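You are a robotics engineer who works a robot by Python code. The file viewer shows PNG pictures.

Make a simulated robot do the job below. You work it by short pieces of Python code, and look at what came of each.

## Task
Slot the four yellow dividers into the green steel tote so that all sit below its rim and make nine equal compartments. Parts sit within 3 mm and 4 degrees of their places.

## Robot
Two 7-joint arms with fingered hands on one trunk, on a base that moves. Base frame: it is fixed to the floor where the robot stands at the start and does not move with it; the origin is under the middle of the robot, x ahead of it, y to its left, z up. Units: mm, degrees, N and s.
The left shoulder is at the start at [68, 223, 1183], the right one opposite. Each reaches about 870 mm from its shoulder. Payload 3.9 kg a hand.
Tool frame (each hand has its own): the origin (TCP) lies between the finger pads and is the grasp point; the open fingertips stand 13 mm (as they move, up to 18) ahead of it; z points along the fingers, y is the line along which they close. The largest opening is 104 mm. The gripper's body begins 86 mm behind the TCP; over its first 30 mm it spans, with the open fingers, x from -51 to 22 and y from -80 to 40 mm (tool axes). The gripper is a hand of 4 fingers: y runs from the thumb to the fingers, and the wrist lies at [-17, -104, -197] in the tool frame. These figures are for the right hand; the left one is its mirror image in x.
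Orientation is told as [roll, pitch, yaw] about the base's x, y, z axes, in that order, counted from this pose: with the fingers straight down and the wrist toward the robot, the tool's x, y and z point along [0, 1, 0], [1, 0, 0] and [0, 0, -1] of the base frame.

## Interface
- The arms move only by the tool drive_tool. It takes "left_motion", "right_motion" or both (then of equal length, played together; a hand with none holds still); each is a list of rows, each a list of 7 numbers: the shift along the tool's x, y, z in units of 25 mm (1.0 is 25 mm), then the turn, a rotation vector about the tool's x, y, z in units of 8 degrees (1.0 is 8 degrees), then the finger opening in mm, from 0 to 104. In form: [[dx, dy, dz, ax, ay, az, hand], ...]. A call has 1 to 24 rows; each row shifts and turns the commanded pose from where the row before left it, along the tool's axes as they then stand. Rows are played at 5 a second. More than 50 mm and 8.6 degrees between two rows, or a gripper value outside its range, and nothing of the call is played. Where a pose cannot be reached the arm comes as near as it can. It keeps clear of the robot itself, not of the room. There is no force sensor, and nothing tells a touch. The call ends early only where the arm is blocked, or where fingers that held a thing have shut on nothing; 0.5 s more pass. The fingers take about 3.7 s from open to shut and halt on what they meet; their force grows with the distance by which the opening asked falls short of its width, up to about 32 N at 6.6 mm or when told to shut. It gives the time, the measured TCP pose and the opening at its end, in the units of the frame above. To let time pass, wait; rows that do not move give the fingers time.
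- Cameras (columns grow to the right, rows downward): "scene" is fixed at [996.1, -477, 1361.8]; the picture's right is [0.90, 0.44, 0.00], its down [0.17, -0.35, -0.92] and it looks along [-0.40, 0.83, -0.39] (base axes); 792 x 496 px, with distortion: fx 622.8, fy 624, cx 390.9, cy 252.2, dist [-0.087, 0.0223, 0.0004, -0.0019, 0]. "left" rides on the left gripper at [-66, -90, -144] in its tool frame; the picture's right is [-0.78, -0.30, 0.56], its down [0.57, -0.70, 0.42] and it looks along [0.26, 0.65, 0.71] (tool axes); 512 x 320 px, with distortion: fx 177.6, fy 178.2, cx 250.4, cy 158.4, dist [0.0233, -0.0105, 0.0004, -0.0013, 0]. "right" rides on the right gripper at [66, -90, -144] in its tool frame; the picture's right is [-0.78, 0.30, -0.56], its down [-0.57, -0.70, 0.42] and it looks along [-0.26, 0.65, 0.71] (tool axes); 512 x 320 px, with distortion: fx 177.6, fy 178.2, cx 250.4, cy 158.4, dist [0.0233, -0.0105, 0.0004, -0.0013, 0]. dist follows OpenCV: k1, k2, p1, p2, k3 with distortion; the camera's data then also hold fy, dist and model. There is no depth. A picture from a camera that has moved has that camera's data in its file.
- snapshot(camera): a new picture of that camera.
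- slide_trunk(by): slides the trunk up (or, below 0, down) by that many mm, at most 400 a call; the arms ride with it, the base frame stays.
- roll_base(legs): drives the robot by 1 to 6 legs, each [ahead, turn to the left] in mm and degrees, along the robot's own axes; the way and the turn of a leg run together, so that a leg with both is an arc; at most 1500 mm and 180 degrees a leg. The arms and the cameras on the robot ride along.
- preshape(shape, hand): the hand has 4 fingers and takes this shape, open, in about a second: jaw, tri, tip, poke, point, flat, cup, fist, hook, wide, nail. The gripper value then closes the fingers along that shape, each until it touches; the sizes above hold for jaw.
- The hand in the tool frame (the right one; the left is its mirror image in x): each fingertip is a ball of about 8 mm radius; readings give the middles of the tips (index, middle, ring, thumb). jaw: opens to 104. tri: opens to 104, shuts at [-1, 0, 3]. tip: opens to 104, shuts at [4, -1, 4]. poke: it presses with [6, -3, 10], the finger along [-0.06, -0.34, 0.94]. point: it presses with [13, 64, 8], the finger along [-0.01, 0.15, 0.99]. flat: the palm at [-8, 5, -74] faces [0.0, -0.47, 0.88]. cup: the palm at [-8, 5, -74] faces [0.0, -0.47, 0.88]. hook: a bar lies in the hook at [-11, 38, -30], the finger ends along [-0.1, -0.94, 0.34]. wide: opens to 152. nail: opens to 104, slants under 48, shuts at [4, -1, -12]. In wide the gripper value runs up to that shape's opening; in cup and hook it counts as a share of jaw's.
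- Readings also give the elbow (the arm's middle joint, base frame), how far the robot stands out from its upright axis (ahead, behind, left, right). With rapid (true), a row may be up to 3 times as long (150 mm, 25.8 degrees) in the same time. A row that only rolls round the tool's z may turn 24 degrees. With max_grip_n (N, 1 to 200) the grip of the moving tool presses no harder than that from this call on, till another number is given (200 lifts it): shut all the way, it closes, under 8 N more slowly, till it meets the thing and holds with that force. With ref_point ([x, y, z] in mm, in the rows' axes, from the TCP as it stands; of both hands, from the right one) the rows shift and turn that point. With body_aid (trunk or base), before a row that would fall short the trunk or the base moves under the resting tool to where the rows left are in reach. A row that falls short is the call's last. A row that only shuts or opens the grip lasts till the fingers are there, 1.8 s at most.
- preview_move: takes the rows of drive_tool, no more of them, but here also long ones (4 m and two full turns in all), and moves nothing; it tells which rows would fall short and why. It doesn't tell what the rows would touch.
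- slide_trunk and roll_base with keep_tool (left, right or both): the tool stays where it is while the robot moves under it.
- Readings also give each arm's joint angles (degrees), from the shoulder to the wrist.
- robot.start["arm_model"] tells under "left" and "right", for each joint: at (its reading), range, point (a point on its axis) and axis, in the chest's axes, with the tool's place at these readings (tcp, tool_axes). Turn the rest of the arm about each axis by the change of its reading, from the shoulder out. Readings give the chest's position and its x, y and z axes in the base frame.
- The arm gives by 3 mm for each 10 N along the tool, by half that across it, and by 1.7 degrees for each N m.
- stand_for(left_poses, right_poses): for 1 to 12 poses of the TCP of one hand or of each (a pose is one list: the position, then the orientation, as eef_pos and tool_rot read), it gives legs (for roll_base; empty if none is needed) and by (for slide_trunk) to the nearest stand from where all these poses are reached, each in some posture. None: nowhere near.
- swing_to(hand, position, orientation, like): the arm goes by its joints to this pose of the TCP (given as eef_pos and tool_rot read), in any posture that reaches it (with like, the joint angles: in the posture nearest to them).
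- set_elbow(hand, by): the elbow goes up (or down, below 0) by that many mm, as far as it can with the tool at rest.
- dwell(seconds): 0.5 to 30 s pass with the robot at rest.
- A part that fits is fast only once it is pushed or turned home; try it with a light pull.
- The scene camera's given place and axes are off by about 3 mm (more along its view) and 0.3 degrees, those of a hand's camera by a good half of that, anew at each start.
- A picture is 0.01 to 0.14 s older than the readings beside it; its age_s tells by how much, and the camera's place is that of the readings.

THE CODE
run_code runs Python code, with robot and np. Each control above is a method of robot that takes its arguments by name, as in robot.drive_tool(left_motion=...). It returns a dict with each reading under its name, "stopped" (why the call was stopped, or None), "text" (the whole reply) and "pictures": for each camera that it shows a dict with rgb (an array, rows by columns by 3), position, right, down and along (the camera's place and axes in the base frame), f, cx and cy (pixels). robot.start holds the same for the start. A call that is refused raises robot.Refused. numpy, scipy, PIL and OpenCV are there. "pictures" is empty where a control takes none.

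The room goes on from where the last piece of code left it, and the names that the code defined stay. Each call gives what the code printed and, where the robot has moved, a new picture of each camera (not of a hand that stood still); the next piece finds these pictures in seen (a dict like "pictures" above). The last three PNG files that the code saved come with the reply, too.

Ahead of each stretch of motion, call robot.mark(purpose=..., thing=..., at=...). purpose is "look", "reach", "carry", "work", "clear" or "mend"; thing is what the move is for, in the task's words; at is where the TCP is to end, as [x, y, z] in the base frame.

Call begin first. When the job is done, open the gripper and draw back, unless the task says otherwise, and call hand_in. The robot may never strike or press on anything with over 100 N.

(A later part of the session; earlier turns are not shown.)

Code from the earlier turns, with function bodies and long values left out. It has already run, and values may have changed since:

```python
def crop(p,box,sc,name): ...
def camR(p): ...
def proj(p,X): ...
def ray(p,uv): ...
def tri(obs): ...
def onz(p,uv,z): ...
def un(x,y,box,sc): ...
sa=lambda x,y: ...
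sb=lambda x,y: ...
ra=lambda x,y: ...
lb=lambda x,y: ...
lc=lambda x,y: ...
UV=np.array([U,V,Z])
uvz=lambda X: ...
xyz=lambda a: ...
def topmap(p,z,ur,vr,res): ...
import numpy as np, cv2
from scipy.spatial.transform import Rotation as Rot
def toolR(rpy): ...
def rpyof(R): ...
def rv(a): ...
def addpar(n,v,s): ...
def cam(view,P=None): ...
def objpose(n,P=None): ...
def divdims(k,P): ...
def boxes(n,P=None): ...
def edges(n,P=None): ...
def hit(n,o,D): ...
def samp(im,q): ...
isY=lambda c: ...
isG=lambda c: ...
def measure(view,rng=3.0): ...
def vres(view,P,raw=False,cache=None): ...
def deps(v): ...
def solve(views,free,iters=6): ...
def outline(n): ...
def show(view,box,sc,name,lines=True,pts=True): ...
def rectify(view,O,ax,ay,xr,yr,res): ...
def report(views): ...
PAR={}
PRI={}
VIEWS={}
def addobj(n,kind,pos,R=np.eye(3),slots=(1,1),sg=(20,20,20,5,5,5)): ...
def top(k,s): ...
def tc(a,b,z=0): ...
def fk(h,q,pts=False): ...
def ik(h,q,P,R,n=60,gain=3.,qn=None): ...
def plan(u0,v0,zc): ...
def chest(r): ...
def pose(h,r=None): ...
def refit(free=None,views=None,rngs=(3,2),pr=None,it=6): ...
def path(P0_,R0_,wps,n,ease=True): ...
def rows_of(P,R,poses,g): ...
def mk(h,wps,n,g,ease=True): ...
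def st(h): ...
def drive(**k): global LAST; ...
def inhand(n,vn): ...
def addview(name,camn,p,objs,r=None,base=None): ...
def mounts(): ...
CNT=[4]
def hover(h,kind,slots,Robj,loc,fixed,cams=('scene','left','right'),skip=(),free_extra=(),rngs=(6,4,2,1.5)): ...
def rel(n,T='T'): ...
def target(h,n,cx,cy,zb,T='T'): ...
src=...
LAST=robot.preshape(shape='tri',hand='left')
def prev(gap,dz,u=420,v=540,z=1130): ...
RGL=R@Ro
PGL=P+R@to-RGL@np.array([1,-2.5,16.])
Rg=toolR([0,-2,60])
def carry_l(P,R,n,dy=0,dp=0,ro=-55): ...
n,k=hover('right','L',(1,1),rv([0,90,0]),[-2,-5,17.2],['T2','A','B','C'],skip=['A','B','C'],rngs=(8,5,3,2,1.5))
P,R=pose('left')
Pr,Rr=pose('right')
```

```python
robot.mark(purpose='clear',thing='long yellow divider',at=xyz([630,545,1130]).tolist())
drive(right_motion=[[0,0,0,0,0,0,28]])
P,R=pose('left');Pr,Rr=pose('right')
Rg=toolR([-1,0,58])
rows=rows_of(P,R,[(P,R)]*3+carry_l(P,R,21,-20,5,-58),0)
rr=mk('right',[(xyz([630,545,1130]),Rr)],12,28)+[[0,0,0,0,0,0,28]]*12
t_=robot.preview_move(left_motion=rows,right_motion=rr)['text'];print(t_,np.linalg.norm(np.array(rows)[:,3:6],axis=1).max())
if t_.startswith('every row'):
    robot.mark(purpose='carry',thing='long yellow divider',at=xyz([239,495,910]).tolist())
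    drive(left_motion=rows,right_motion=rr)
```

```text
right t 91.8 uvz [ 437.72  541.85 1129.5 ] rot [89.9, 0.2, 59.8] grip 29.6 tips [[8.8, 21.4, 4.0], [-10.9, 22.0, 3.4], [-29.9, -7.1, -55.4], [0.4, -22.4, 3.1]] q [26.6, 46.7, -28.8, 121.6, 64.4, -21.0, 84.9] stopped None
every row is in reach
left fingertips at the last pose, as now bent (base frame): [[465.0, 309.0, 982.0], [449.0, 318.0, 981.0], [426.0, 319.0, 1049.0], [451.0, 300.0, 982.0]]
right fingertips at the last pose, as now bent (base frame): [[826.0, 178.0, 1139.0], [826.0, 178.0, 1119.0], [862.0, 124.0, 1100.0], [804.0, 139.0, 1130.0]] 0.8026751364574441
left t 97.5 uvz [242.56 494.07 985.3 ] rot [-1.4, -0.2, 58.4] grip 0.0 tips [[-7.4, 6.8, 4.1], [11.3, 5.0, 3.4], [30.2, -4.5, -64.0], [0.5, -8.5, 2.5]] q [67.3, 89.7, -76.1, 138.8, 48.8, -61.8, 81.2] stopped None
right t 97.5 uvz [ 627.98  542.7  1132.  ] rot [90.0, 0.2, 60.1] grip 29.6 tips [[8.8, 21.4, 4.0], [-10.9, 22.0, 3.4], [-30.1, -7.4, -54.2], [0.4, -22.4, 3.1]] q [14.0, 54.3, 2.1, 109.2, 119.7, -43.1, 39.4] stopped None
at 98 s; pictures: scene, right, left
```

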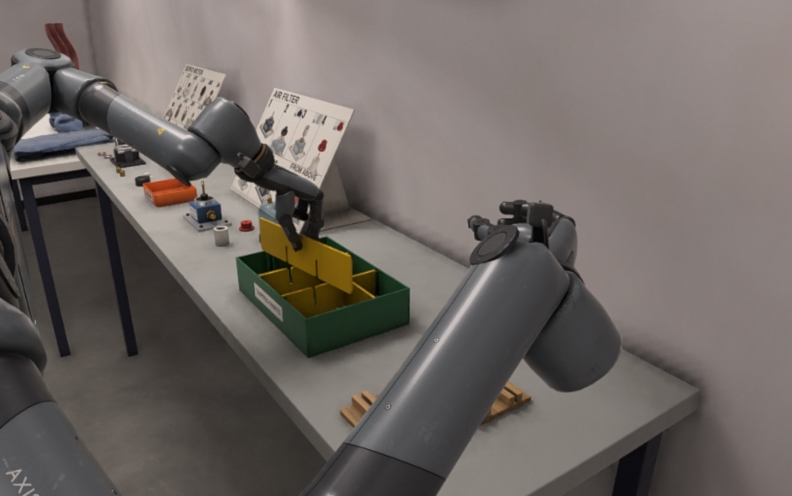

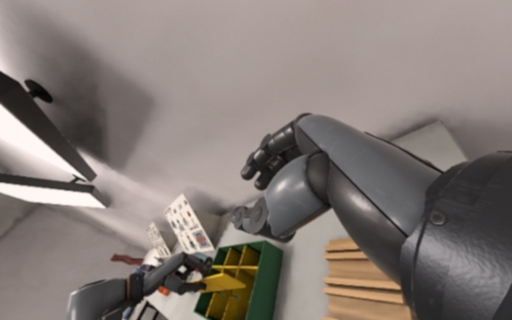

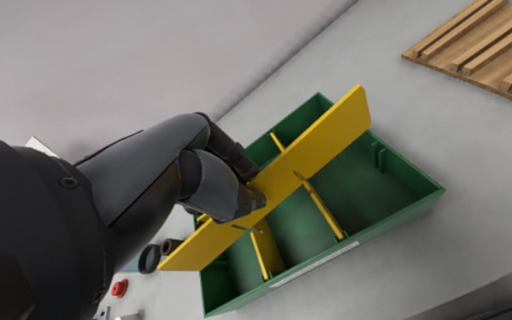

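```python
n,k=hover('left','L',(-1,-1),np.eye(3),[1,-2.9,17],['T2','A','B','C'],cams=('scene','left'),rngs=(8,5,3,2,1.5))
loc=inhand(n,'left%d'%k)[1];print(n,loc)
show(VIEWS['left%d'%k],(140,60,470,320),4,'a.png');show(VIEWS['scene%d'%k],(210,180,430,370),5,'c.png')
P1,Rg=target('left',n,0,-30,6,'T2');P2,_=target('left',n,0,-30,-62,'T2');P,R=pose('left')
print(robot.preview_move(left_motion=rows_of(P,R,[(P1,Rg),(P2,Rg)],0))['text'])
```

```text
H24 [242.11 493.51 968.18  -1.92  -3.24   5.2 ] [4.95 0.71 0.89 0.59 0.52 0.8 ]
nz_left24 [-1.01  1.57 -2.53 -0.01 -0.17 -0.1 ] [0.13 0.17 0.09 0.08 0.05 0.05]
scene24 {'H24': (24, 0.14), 'T2': (101, 0.13), 'B': (8, 0.06), 'C': (12, 0.78)}
left24 {'H24': (24, 0.08), 'T2': (113, 0.09), 'B': (29, 0.29), 'C': (22, 0.14)}
bot- [-127.73  -42.01    6.  ]
bot+ [139.17 -17.22  20.75]
top- [-131.2   -40.17   65.66]
top+ [135.7  -15.37  80.42]
H24 [-0.85 -1.45 14.6 ]
every row is in reach
left fingertips at the last pose, as now bent (base frame): [[462.0, 308.0, 906.0], [446.0, 318.0, 907.0], [426.0, 318.0, 975.0], [447.0, 301.0, 907.0]]
at 98 s; pictures: scene, a.png, c.png
```

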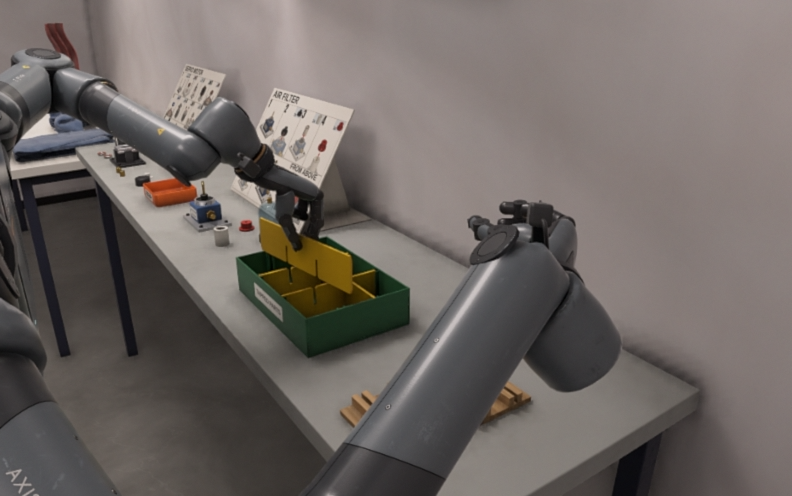

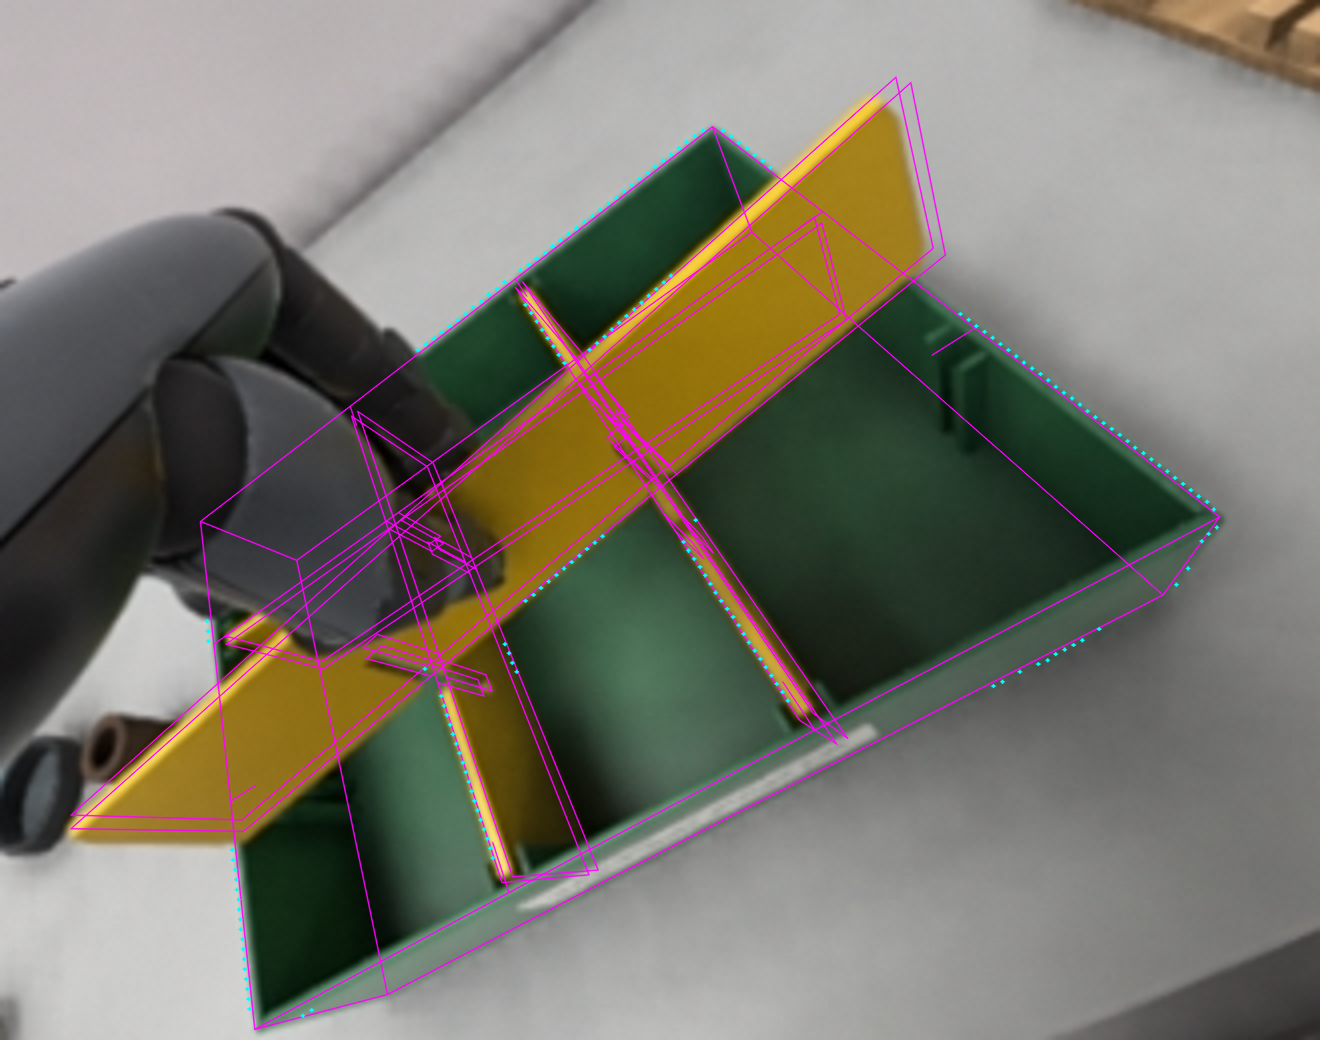

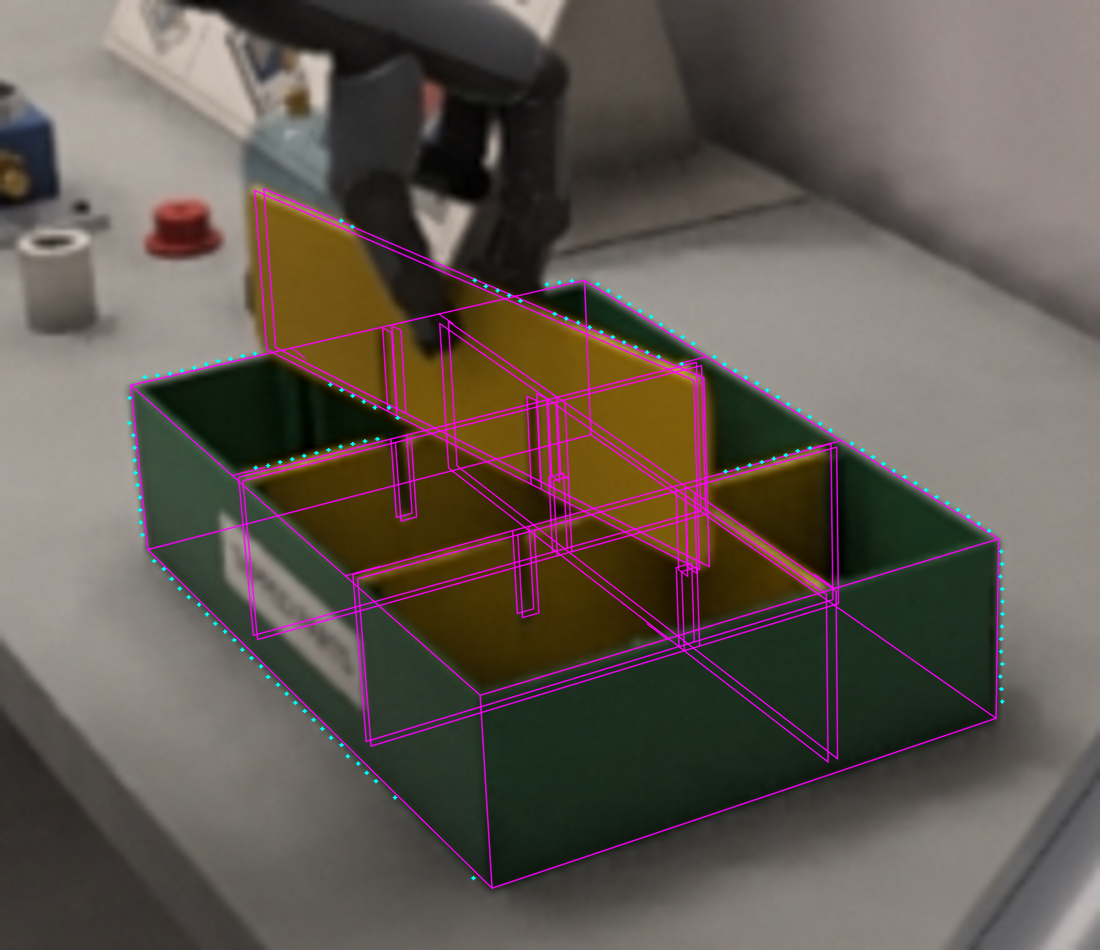

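```python
src=src.replace("else ~np.isfinite(hh)","else (~np.isfinite(hh) if off>=0 else ~(hh<dist))");exec(src)
PRI['H24']=(PAR['H24'].copy(),np.array([8,8,8,8,8,8.]))
refit(free=['H24','nz_left24'],views=['scene24','left24'],rngs=(7,6,5,3,2,1.5),pr=['H24','nz_left24'],it=10);rel('H24','T2')
refit(rngs=(2,1.5),pr=['cam_left','cam_right','div','tote','T','T2','A','B','C','H24','nz_left24']);rel('H24','T2')
loc=inhand('H24','left24')[1];print(inhand('H24','left24'))
show(VIEWS['left24'],(140,60,470,320),4,'a.png');show(VIEWS['scene24'],(210,180,430,370),5,'c.png')
P1,Rg=target('left','H24',0,-30,6,'T2');P2,_=target('left','H24',0,-30,-62,'T2');P,R=pose('left');print(rpyof(Rg))
print(robot.preview_move(left_motion=rows_of(P,R,[(P1,Rg),(P2,Rg)],0))['text'])
```

```text
H24 [240.18 493.21 967.82  -1.9   -2.64   6.41] [0.11 0.1  0.1  0.09 0.06 0.04]
nz_left24 [-0.95  1.84 -2.47 -0.1  -0.19 -0.19] [0.09 0.11 0.08 0.06 0.05 0.04]
scene24 {'H24': (49, 0.17), 'T2': (101, 0.13), 'B': (8, 0.06), 'C': (11, 0.79)}
left24 {'H24': (169, 0.07), 'T2': (119, 0.08), 'A': (4, 0.07), 'B': (30, 0.22), 'C': (22, 0.22)}
bot- [-129.75  -45.09    7.07]
bot+ [136.72 -14.71  18.92]
top- [-132.61  -43.26   66.77]
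top+ [133.86 -12.89  78.63]
cam_left [ 0.27  3.46 -0.81 -0.06  0.07  0.09] [0.31 0.3  0.34 0.04 0.04 0.04]
cam_right [-1.26  0.91  1.81 -0.23  0.17 -0.04] [0.31 0.29 0.3  0.04 0.04 0.04]
div [268.11 178.42  59.75   3.55  90.    60.  ] [0.2  0.15 0.09 0.06 0.01 0.01]
tote [275.33 185.06  65.5 ] [0.2  0.16 0.23]
T [239.73 520.96 925.08   0.     0.    -0.07] [0.23 0.25 0.24 0.01 0.01 0.04]
T2 [238.41 521.71 924.76   0.01  -0.    -0.09] [0.23 0.25 0.23 0.01 0.01 0.04]
A [239.5  551.51 892.8    0.1   -0.05  -0.05] [0.5  0.26 0.29 0.06 0.1  0.07]
B [283.43 522.4  893.49   0.05  -0.24  -0.04] [0.23 0.5  0.23 0.05 0.09 0.06]
C [192.73 522.2  893.57   0.22  -0.07  -0.06] [0.26 0.5  0.35 0.28 0.12 0.12]
H24 [240.52 492.8  967.55  -2.05  -2.57   6.44] [0.26 0.27 0.24 0.1  0.06 0.06]
nz_left24 [-1.1   1.28 -1.27 -0.13 -0.13 -0.2 ] [0.26 0.29 0.25 0.07 0.06 0.05]
left23 {'H23': (173, 0.07)}
right23 {'H23': (153, 0.09), 'T2': (46, 0.12)}
scene24 {'H24': (49, 0.13), 'T2': (103, 0.12), 'B': (8, 0.06), 'C': (11, 0.17)}
left24 {'H24': (171, 0.06), 'T2': (119, 0.09), 'A': (4, 0.13), 'B': (29, 0.06), 'C': (23, 0.13)}
bot- [-129.5   -45.25    7.24]
bot+ [136.6  -14.53  18.7 ]
top- [-132.3   -43.26   66.89]
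top+ [133.8  -12.55  78.36]
(array([[-0.99,  0.14,  0.02],
       [ 0.14,  0.99,  0.03],
       [-0.02,  0.04, -1.  ]]), array([ 0.85, -1.89, 16.45]))
[ 1.34 -2.03 51.81]
every row is in reach
left fingertips at the last pose, as now bent (base frame): [[463.0, 307.0, 907.0], [448.0, 317.0, 907.0], [427.0, 318.0, 975.0], [449.0, 300.0, 907.0]]
at 98 s; pictures: scene, a.png, c.png
```

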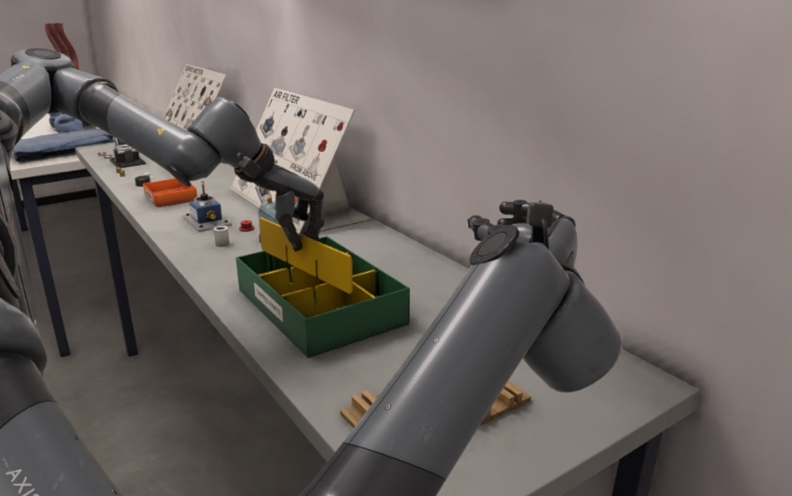

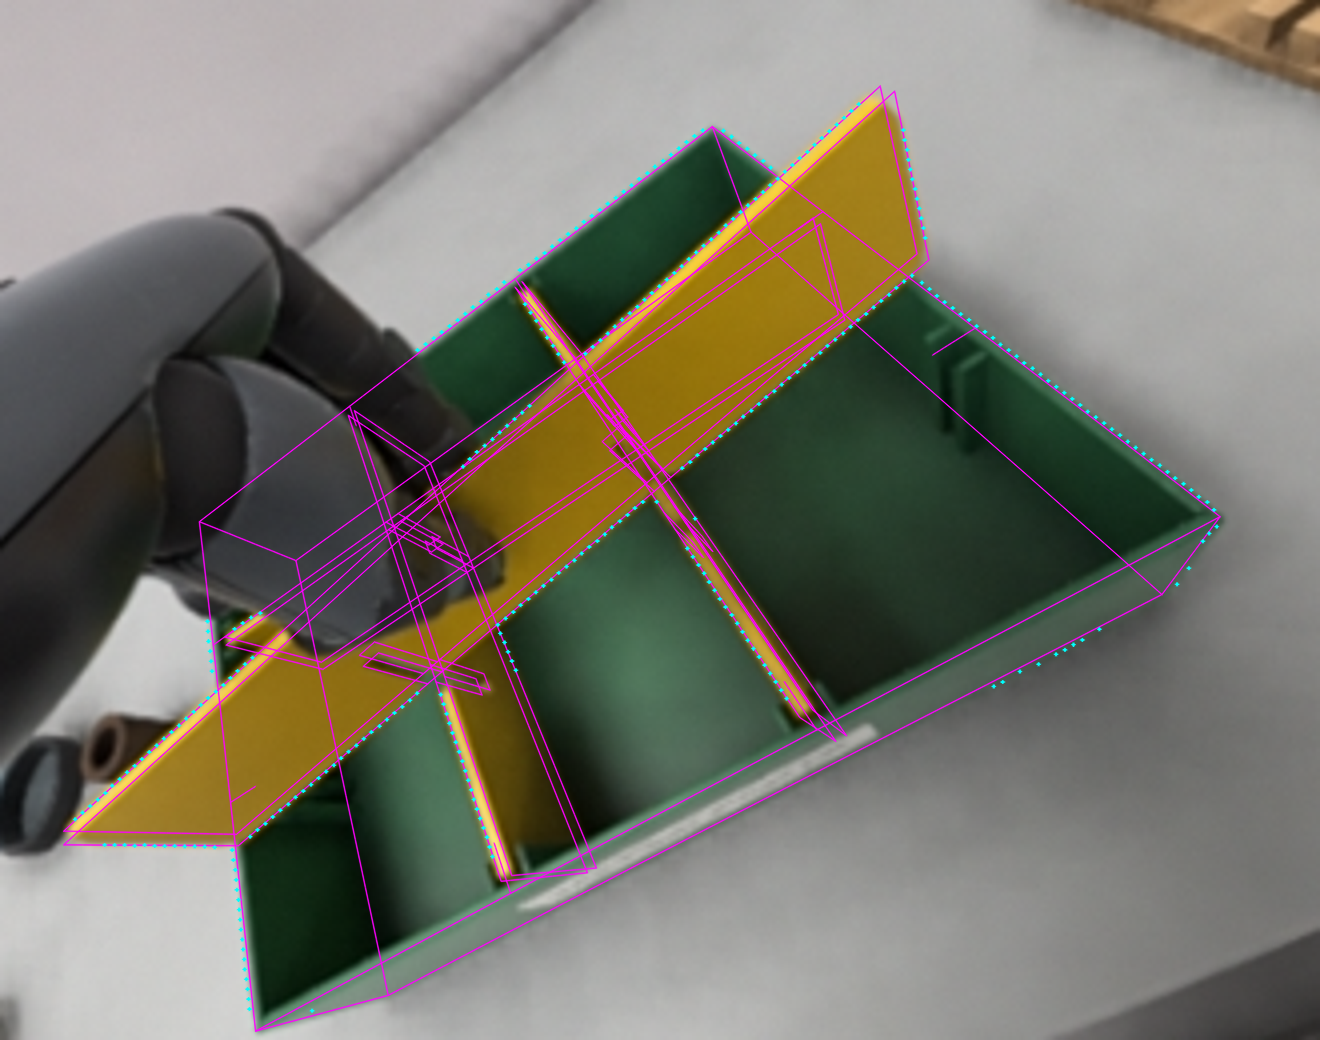

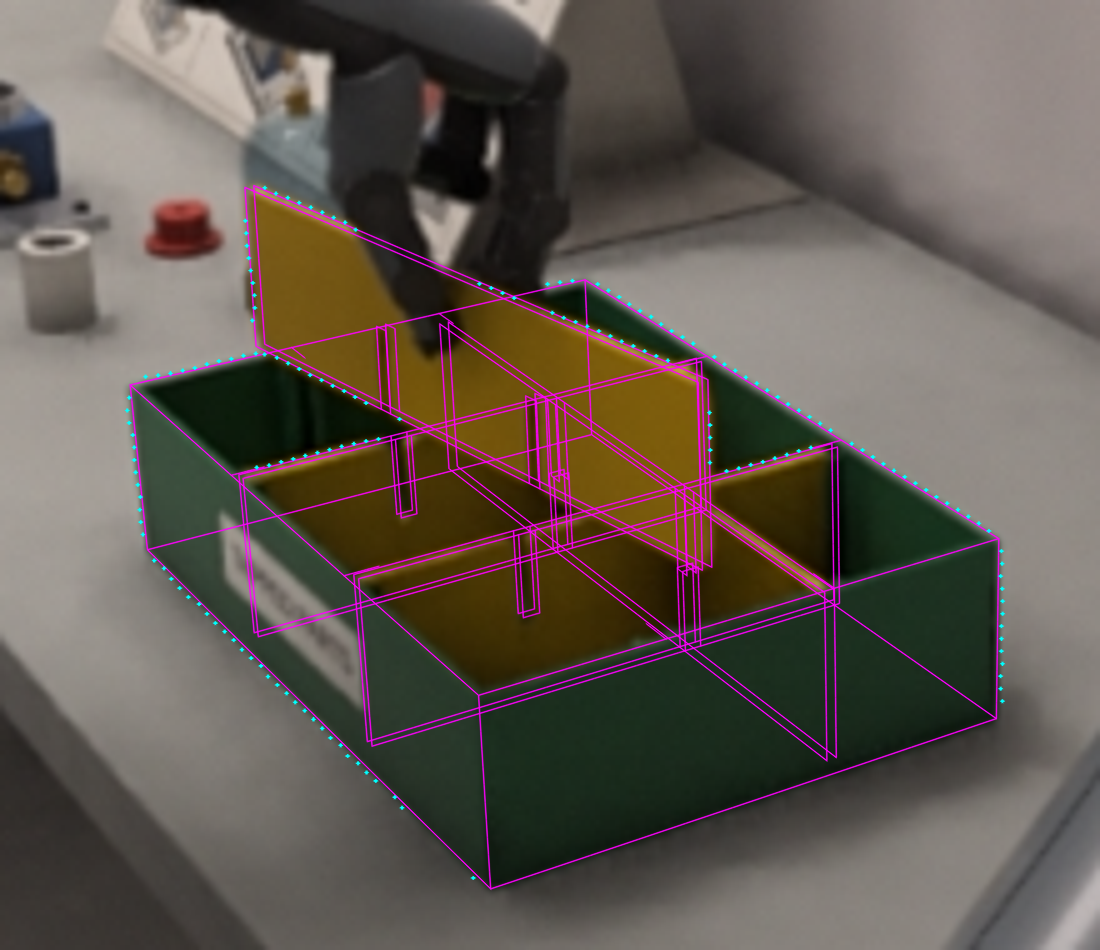

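```python
P1,Rg=target('left','H24',0,-30,7,'T2');P2,_=target('left','H24',0,-30,2.5,'T2');P,R=pose('left')
drive(left_motion=rows_of(P,R,path(P,R,[(P1,Rg)],5,False)+path(P1,Rg,[(P2,Rg)],2,False),0))
def track(prevn,prevk,rngs=(4,3,2,1.5)):
    Ro,to=inhand(prevn,'left%d'%prevk);k=CNT[0];CNT[0]+=1;n='H%d'%k;P,R=pose('left')
    addobj(n,'L',uvz(P+R@to),slots=(-1,-1),sg=(3,3,3,3,3,3));PAR[n][3:]=np.degrees(Rot.from_matrix(UV@R@Ro).as_rotvec());PRI[n][0][3:]=PAR[n][3:]
    for c in('scene','left'): addview(c+str(k),c,robot.snapshot(camera=c)['pictures'][c],[n,'T2','A','B','C'],LAST)
    refit(free=[n,'nz_left%d'%k],views=['scene%d'%k,'left%d'%k],rngs=rngs,pr=[n,'nz_left%d'%k],it=8);rel(n,'T2');return n,k
n,k=track('H24',24)
show(VIEWS['left%d'%k],(140,60,470,320),4,'a.png',lines=False);show(VIEWS['scene%d'%k],(210,180,430,370),5,'c.png',lines=False)
```

```text
left t 99.2 uvz [240.55 491.76 975.8 ] rot [1.5, -1.9, 51.9] grip 0.0 tips [[-7.4, 6.8, 4.1], [11.3, 5.0, 3.4], [30.2, -4.5, -64.0], [0.5, -8.5, 2.5]] q [65.5, 90.4, -77.2, 139.3, 44.7, -58.5, 75.8] stopped None
H25 [237.42 491.85 957.88  -0.39   0.38  -0.13] [0.3  0.16 0.19 0.12 0.15 0.11]
nz_left25 [-0.9   2.08 -0.56 -0.05 -0.14 -0.04] [0.08 0.1  0.07 0.06 0.04 0.03]
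scene25 {'H25': (30, 0.07), 'T2': (105, 0.1), 'B': (9, 0.04), 'C': (19, 0.14)}
left25 {'H25': (130, 0.06), 'T2': (137, 0.11), 'A': (26, 0.1), 'B': (38, 0.12), 'C': (27, 0.21)}
bot- [-135.19  -29.98    4.14]
bot+ [132.91 -30.15   2.36]
top- [-134.79  -29.56   63.89]
top+ [133.31 -29.74  62.11]
at 99 s; pictures: scene, left, a.png, c.png
```

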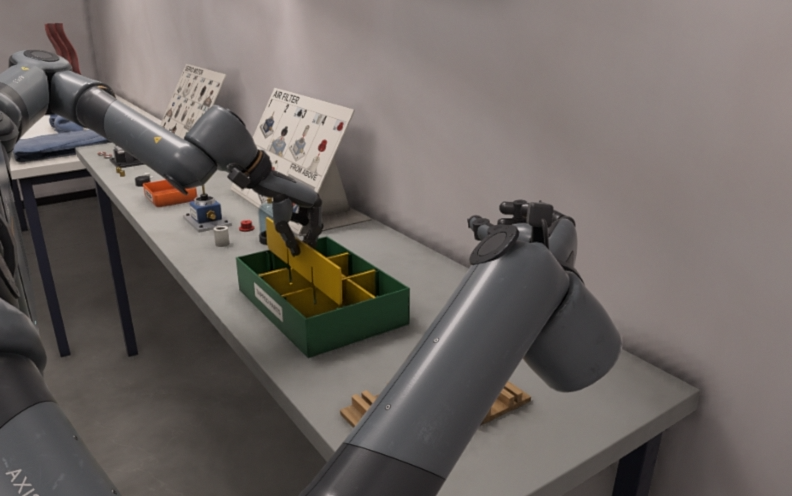

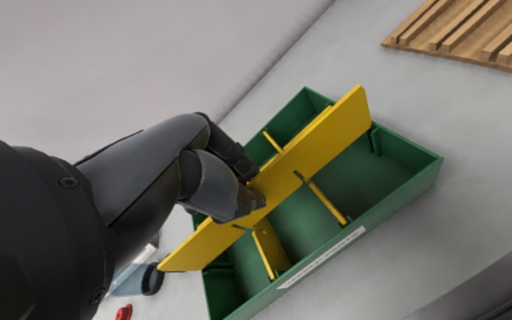

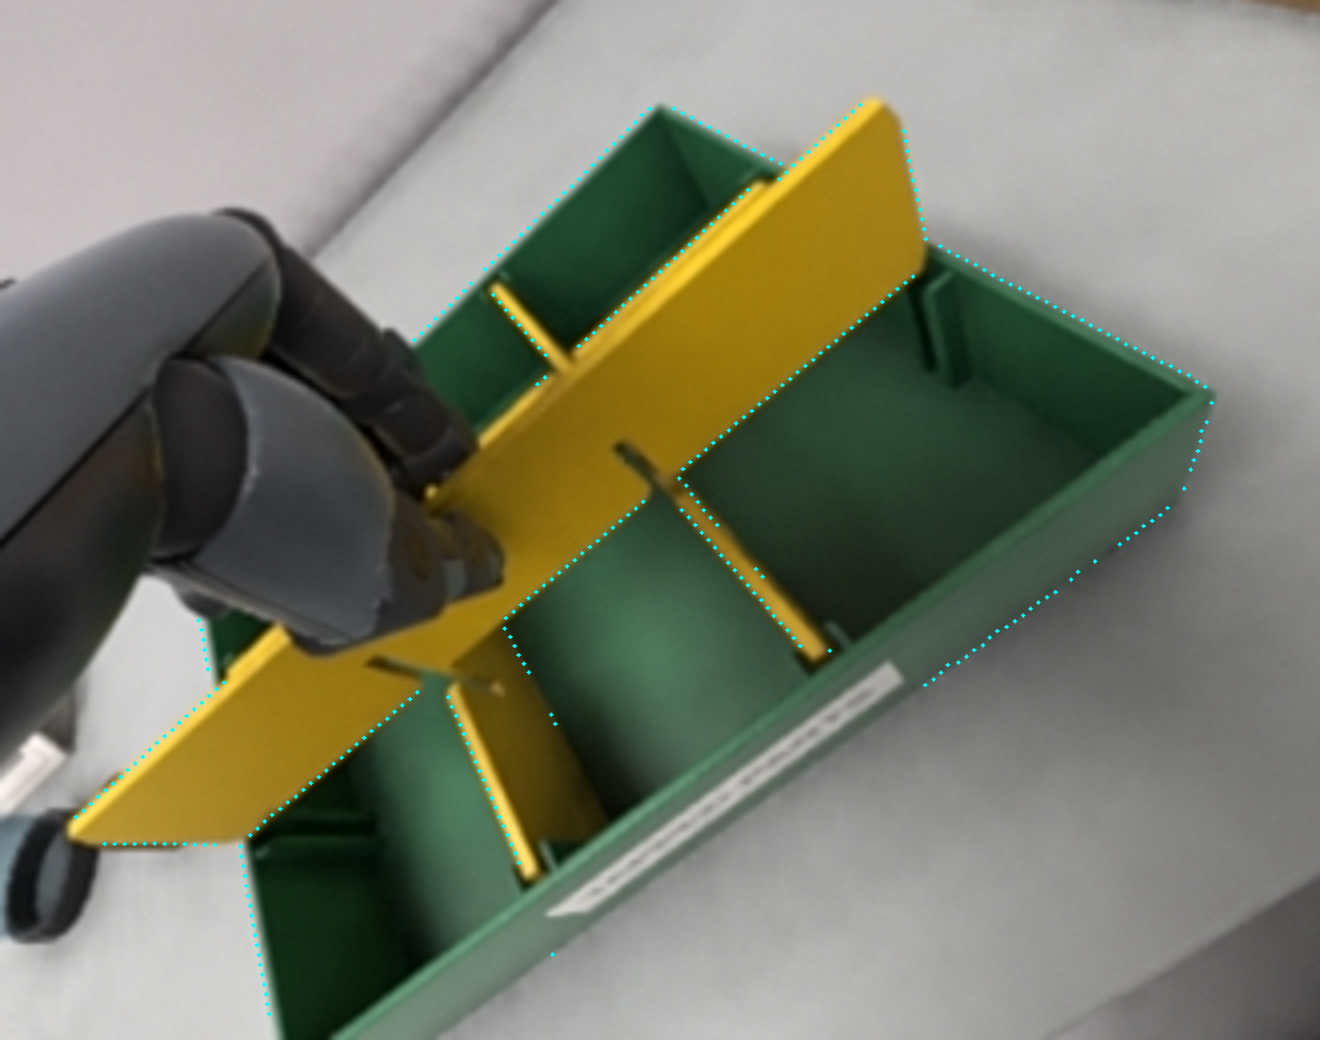

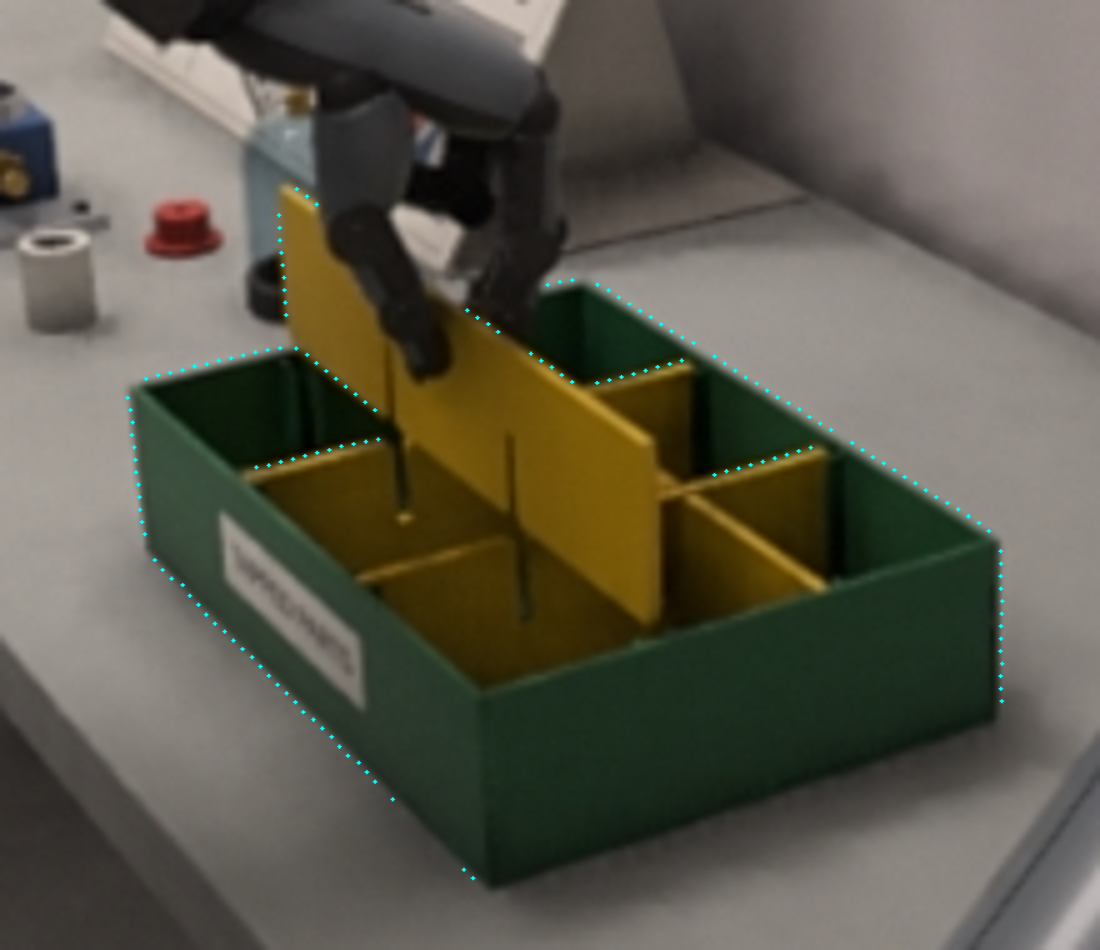

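```python
P1,Rg=target('left',n,-.2,-30,0,'T2');P2,_=target('left',n,-.2,-30,-38,'T2');P,R=pose('left')
drive(left_motion=rows_of(P,R,path(P,R,[(P1,Rg)],2,False)+path(P1,Rg,[(P2,Rg)],10),0))
n,k=track(n,k)
show(VIEWS['left%d'%k],(140,40,470,320),4,'a.png',lines=False);show(VIEWS['scene%d'%k],(210,180,430,370),5,'c.png',lines=False)
```

```text
left t 101.9 uvz [239.7  490.23 934.9 ] rot [1.2, -2.3, 51.8] grip 0.0 tips [[-7.4, 6.8, 4.1], [11.3, 5.0, 3.4], [30.2, -4.5, -64.0], [0.5, -8.5, 2.5]] q [59.9, 87.5, -79.4, 137.2, 35.2, -56.4, 79.5] stopped None
H26 [237.86 491.58 917.2    1.78   0.6   -0.18] [0.33 0.17 0.24 0.12 0.19 0.14]
nz_left26 [ 0.85  1.21 -0.95 -0.11 -0.01 -0.06] [0.07 0.07 0.06 0.05 0.03 0.03]
scene26 {'H26': (11, 0.49), 'T2': (99, 0.11), 'A': (4, 0.15), 'B': (9, 0.14), 'C': (15, 0.13)}
left26 {'H26': (115, 0.07), 'T2': (180, 0.11), 'A': (43, 0.07), 'B': (26, 0.15), 'C': (15, 0.72)}
bot- [-134.86  -29.02  -36.01]
bot+ [133.23 -29.38 -38.82]
top- [-134.24  -30.88   23.7 ]
top+ [133.85 -31.23  20.9 ]
at 102 s; pictures: scene, left, a.png, c.png
```

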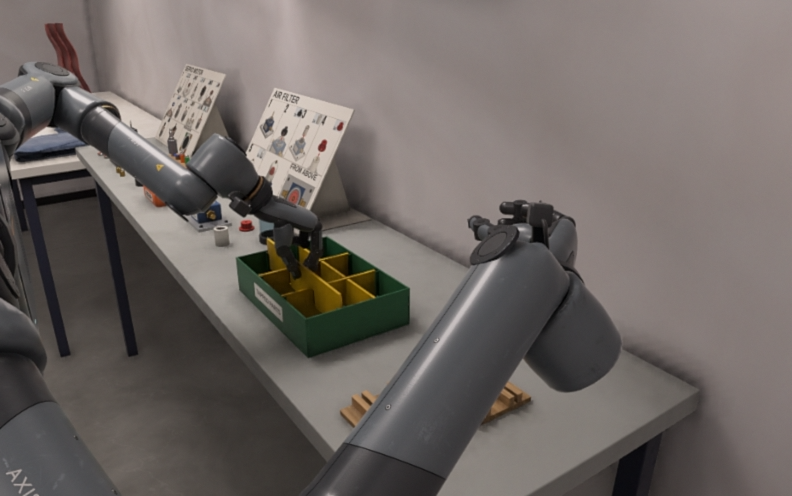

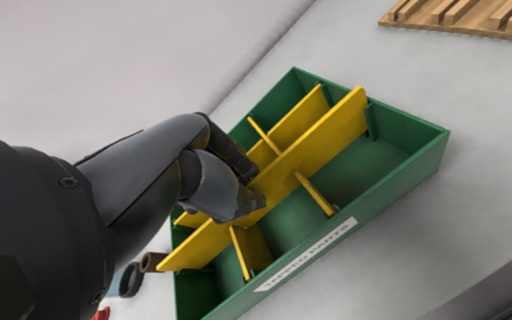

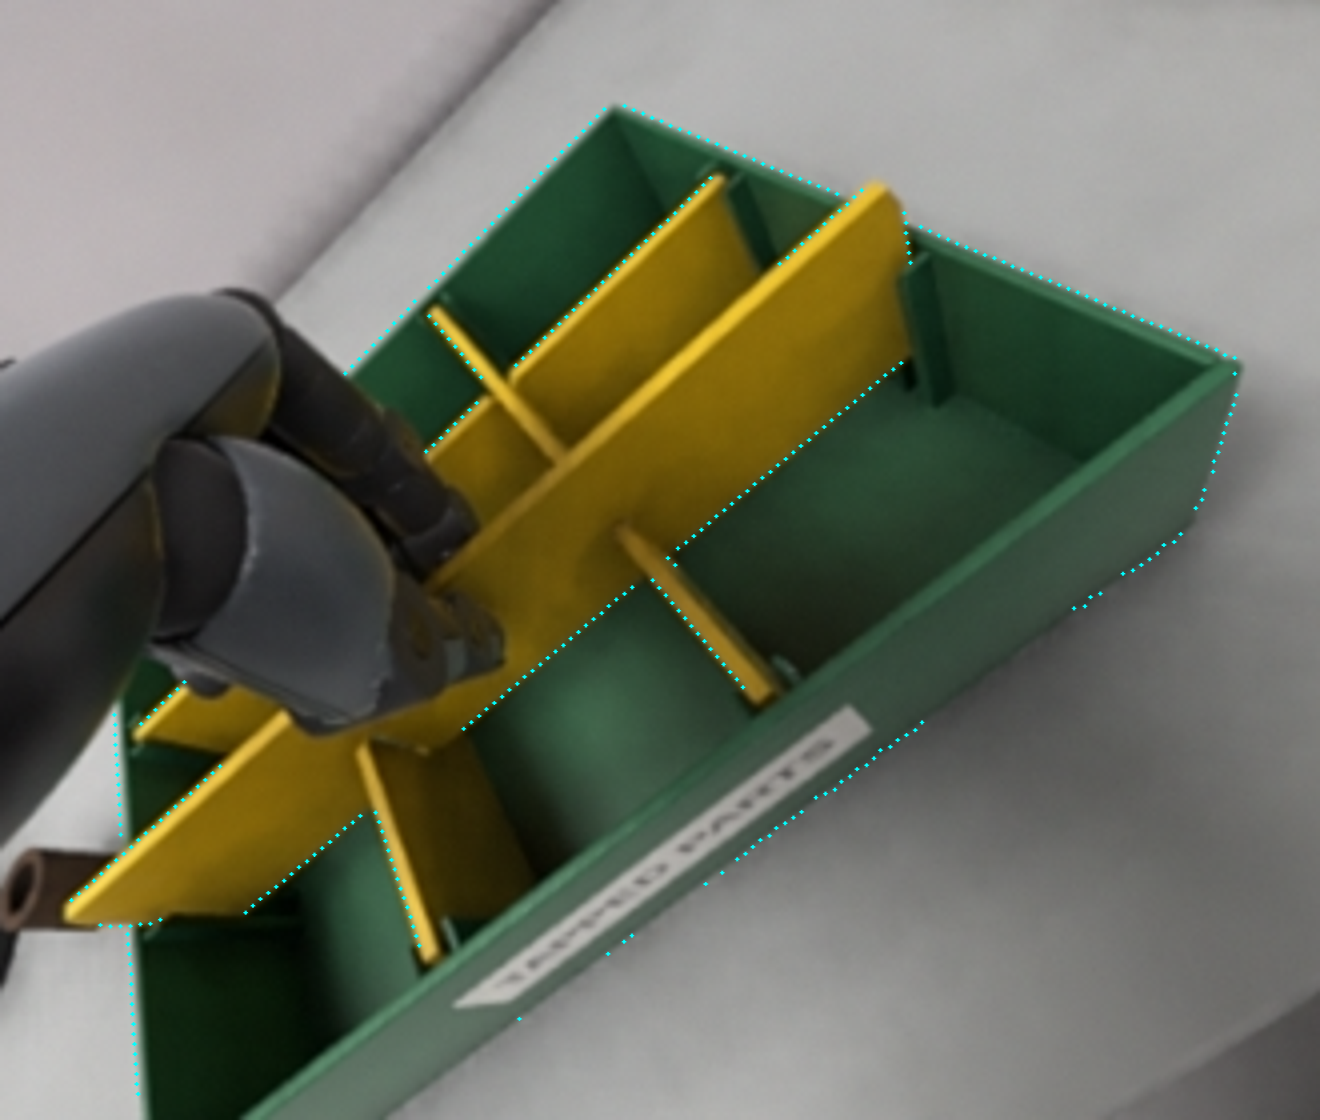

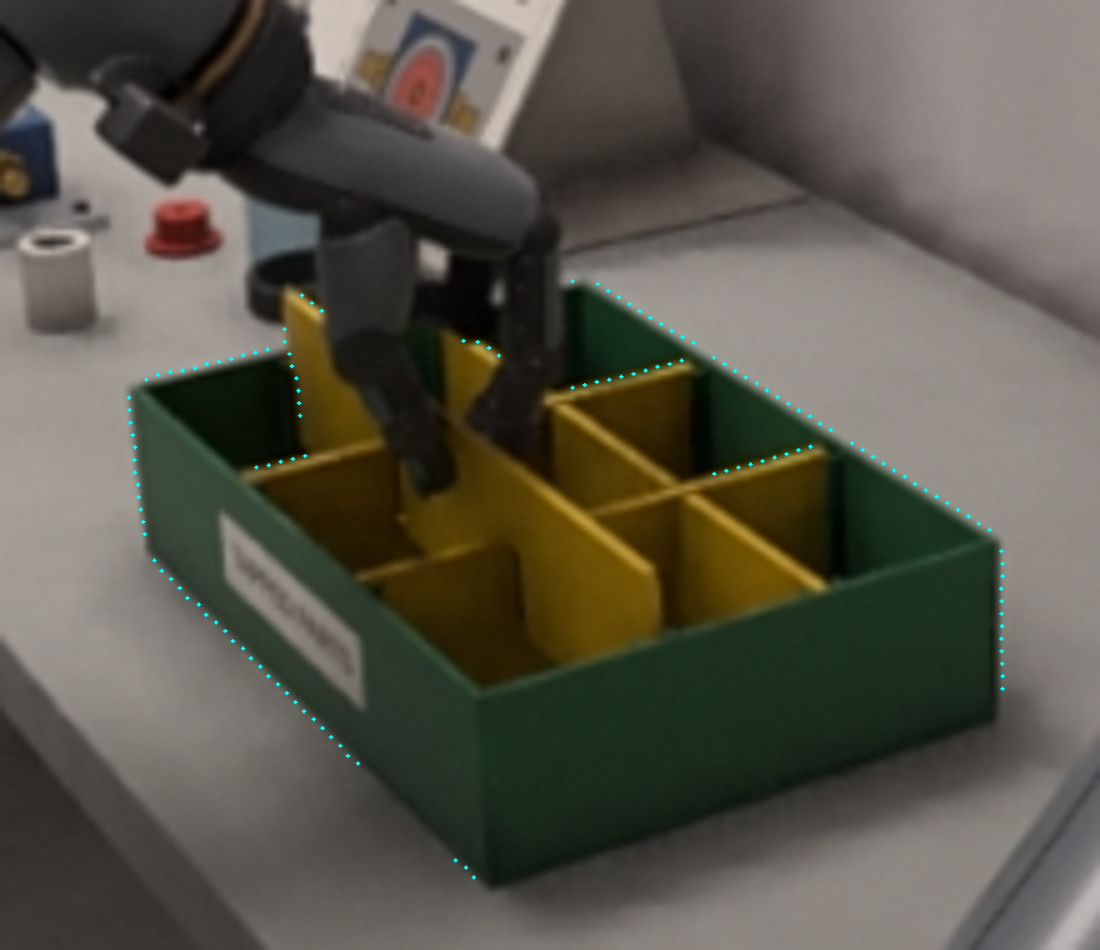

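```python
P,R=pose('left')
drive(left_motion=mk('left',[(P+xyz([.4,1.0,-25.5]),R)],7,0))
n,k=track(n,k,rngs=(3,2,1.5))
show(VIEWS['left%d'%k],(140,20,470,320),4,'a.png',False,False);show(VIEWS['scene%d'%k],(210,180,430,370),5,'c.png',False,False)
```

```text
left t 103.6 uvz [241.26 492.52 909.5 ] rot [1.1, -2.7, 51.7] grip 0.0 tips [[-7.4, 6.8, 4.1], [10.7, 3.9, 4.4], [30.2, -4.5, -64.0], [0.1, -8.9, 3.1]] q [56.7, 85.1, -80.6, 134.9, 29.8, -55.0, 81.5] stopped None
H27 [239.32 493.19 891.93   0.09  -0.22  -0.33] [3.   1.6  2.21 0.67 0.21 0.16]
nz_left27 [-1.3   1.18 -0.31 -0.32  0.02 -0.16] [0.07 0.07 0.05 0.05 0.03 0.04]
scene27 {'H27': (3, 0.1), 'T2': (102, 0.11), 'A': (1, 0.1), 'B': (9, 0.05), 'C': (17, 0.08)}
left27 {'H27': (75, 0.07), 'T2': (200, 0.15), 'A': (38, 0.24), 'B': (18, 0.1), 'C': (9, 0.83)}
bot- [-132.98  -27.94  -63.22]
bot+ [135.12 -29.02 -62.2 ]
top- [-133.21  -28.02   -3.47]
top+ [134.89 -29.11  -2.45]
at 104 s; pictures: scene, left, a.png, c.png
```

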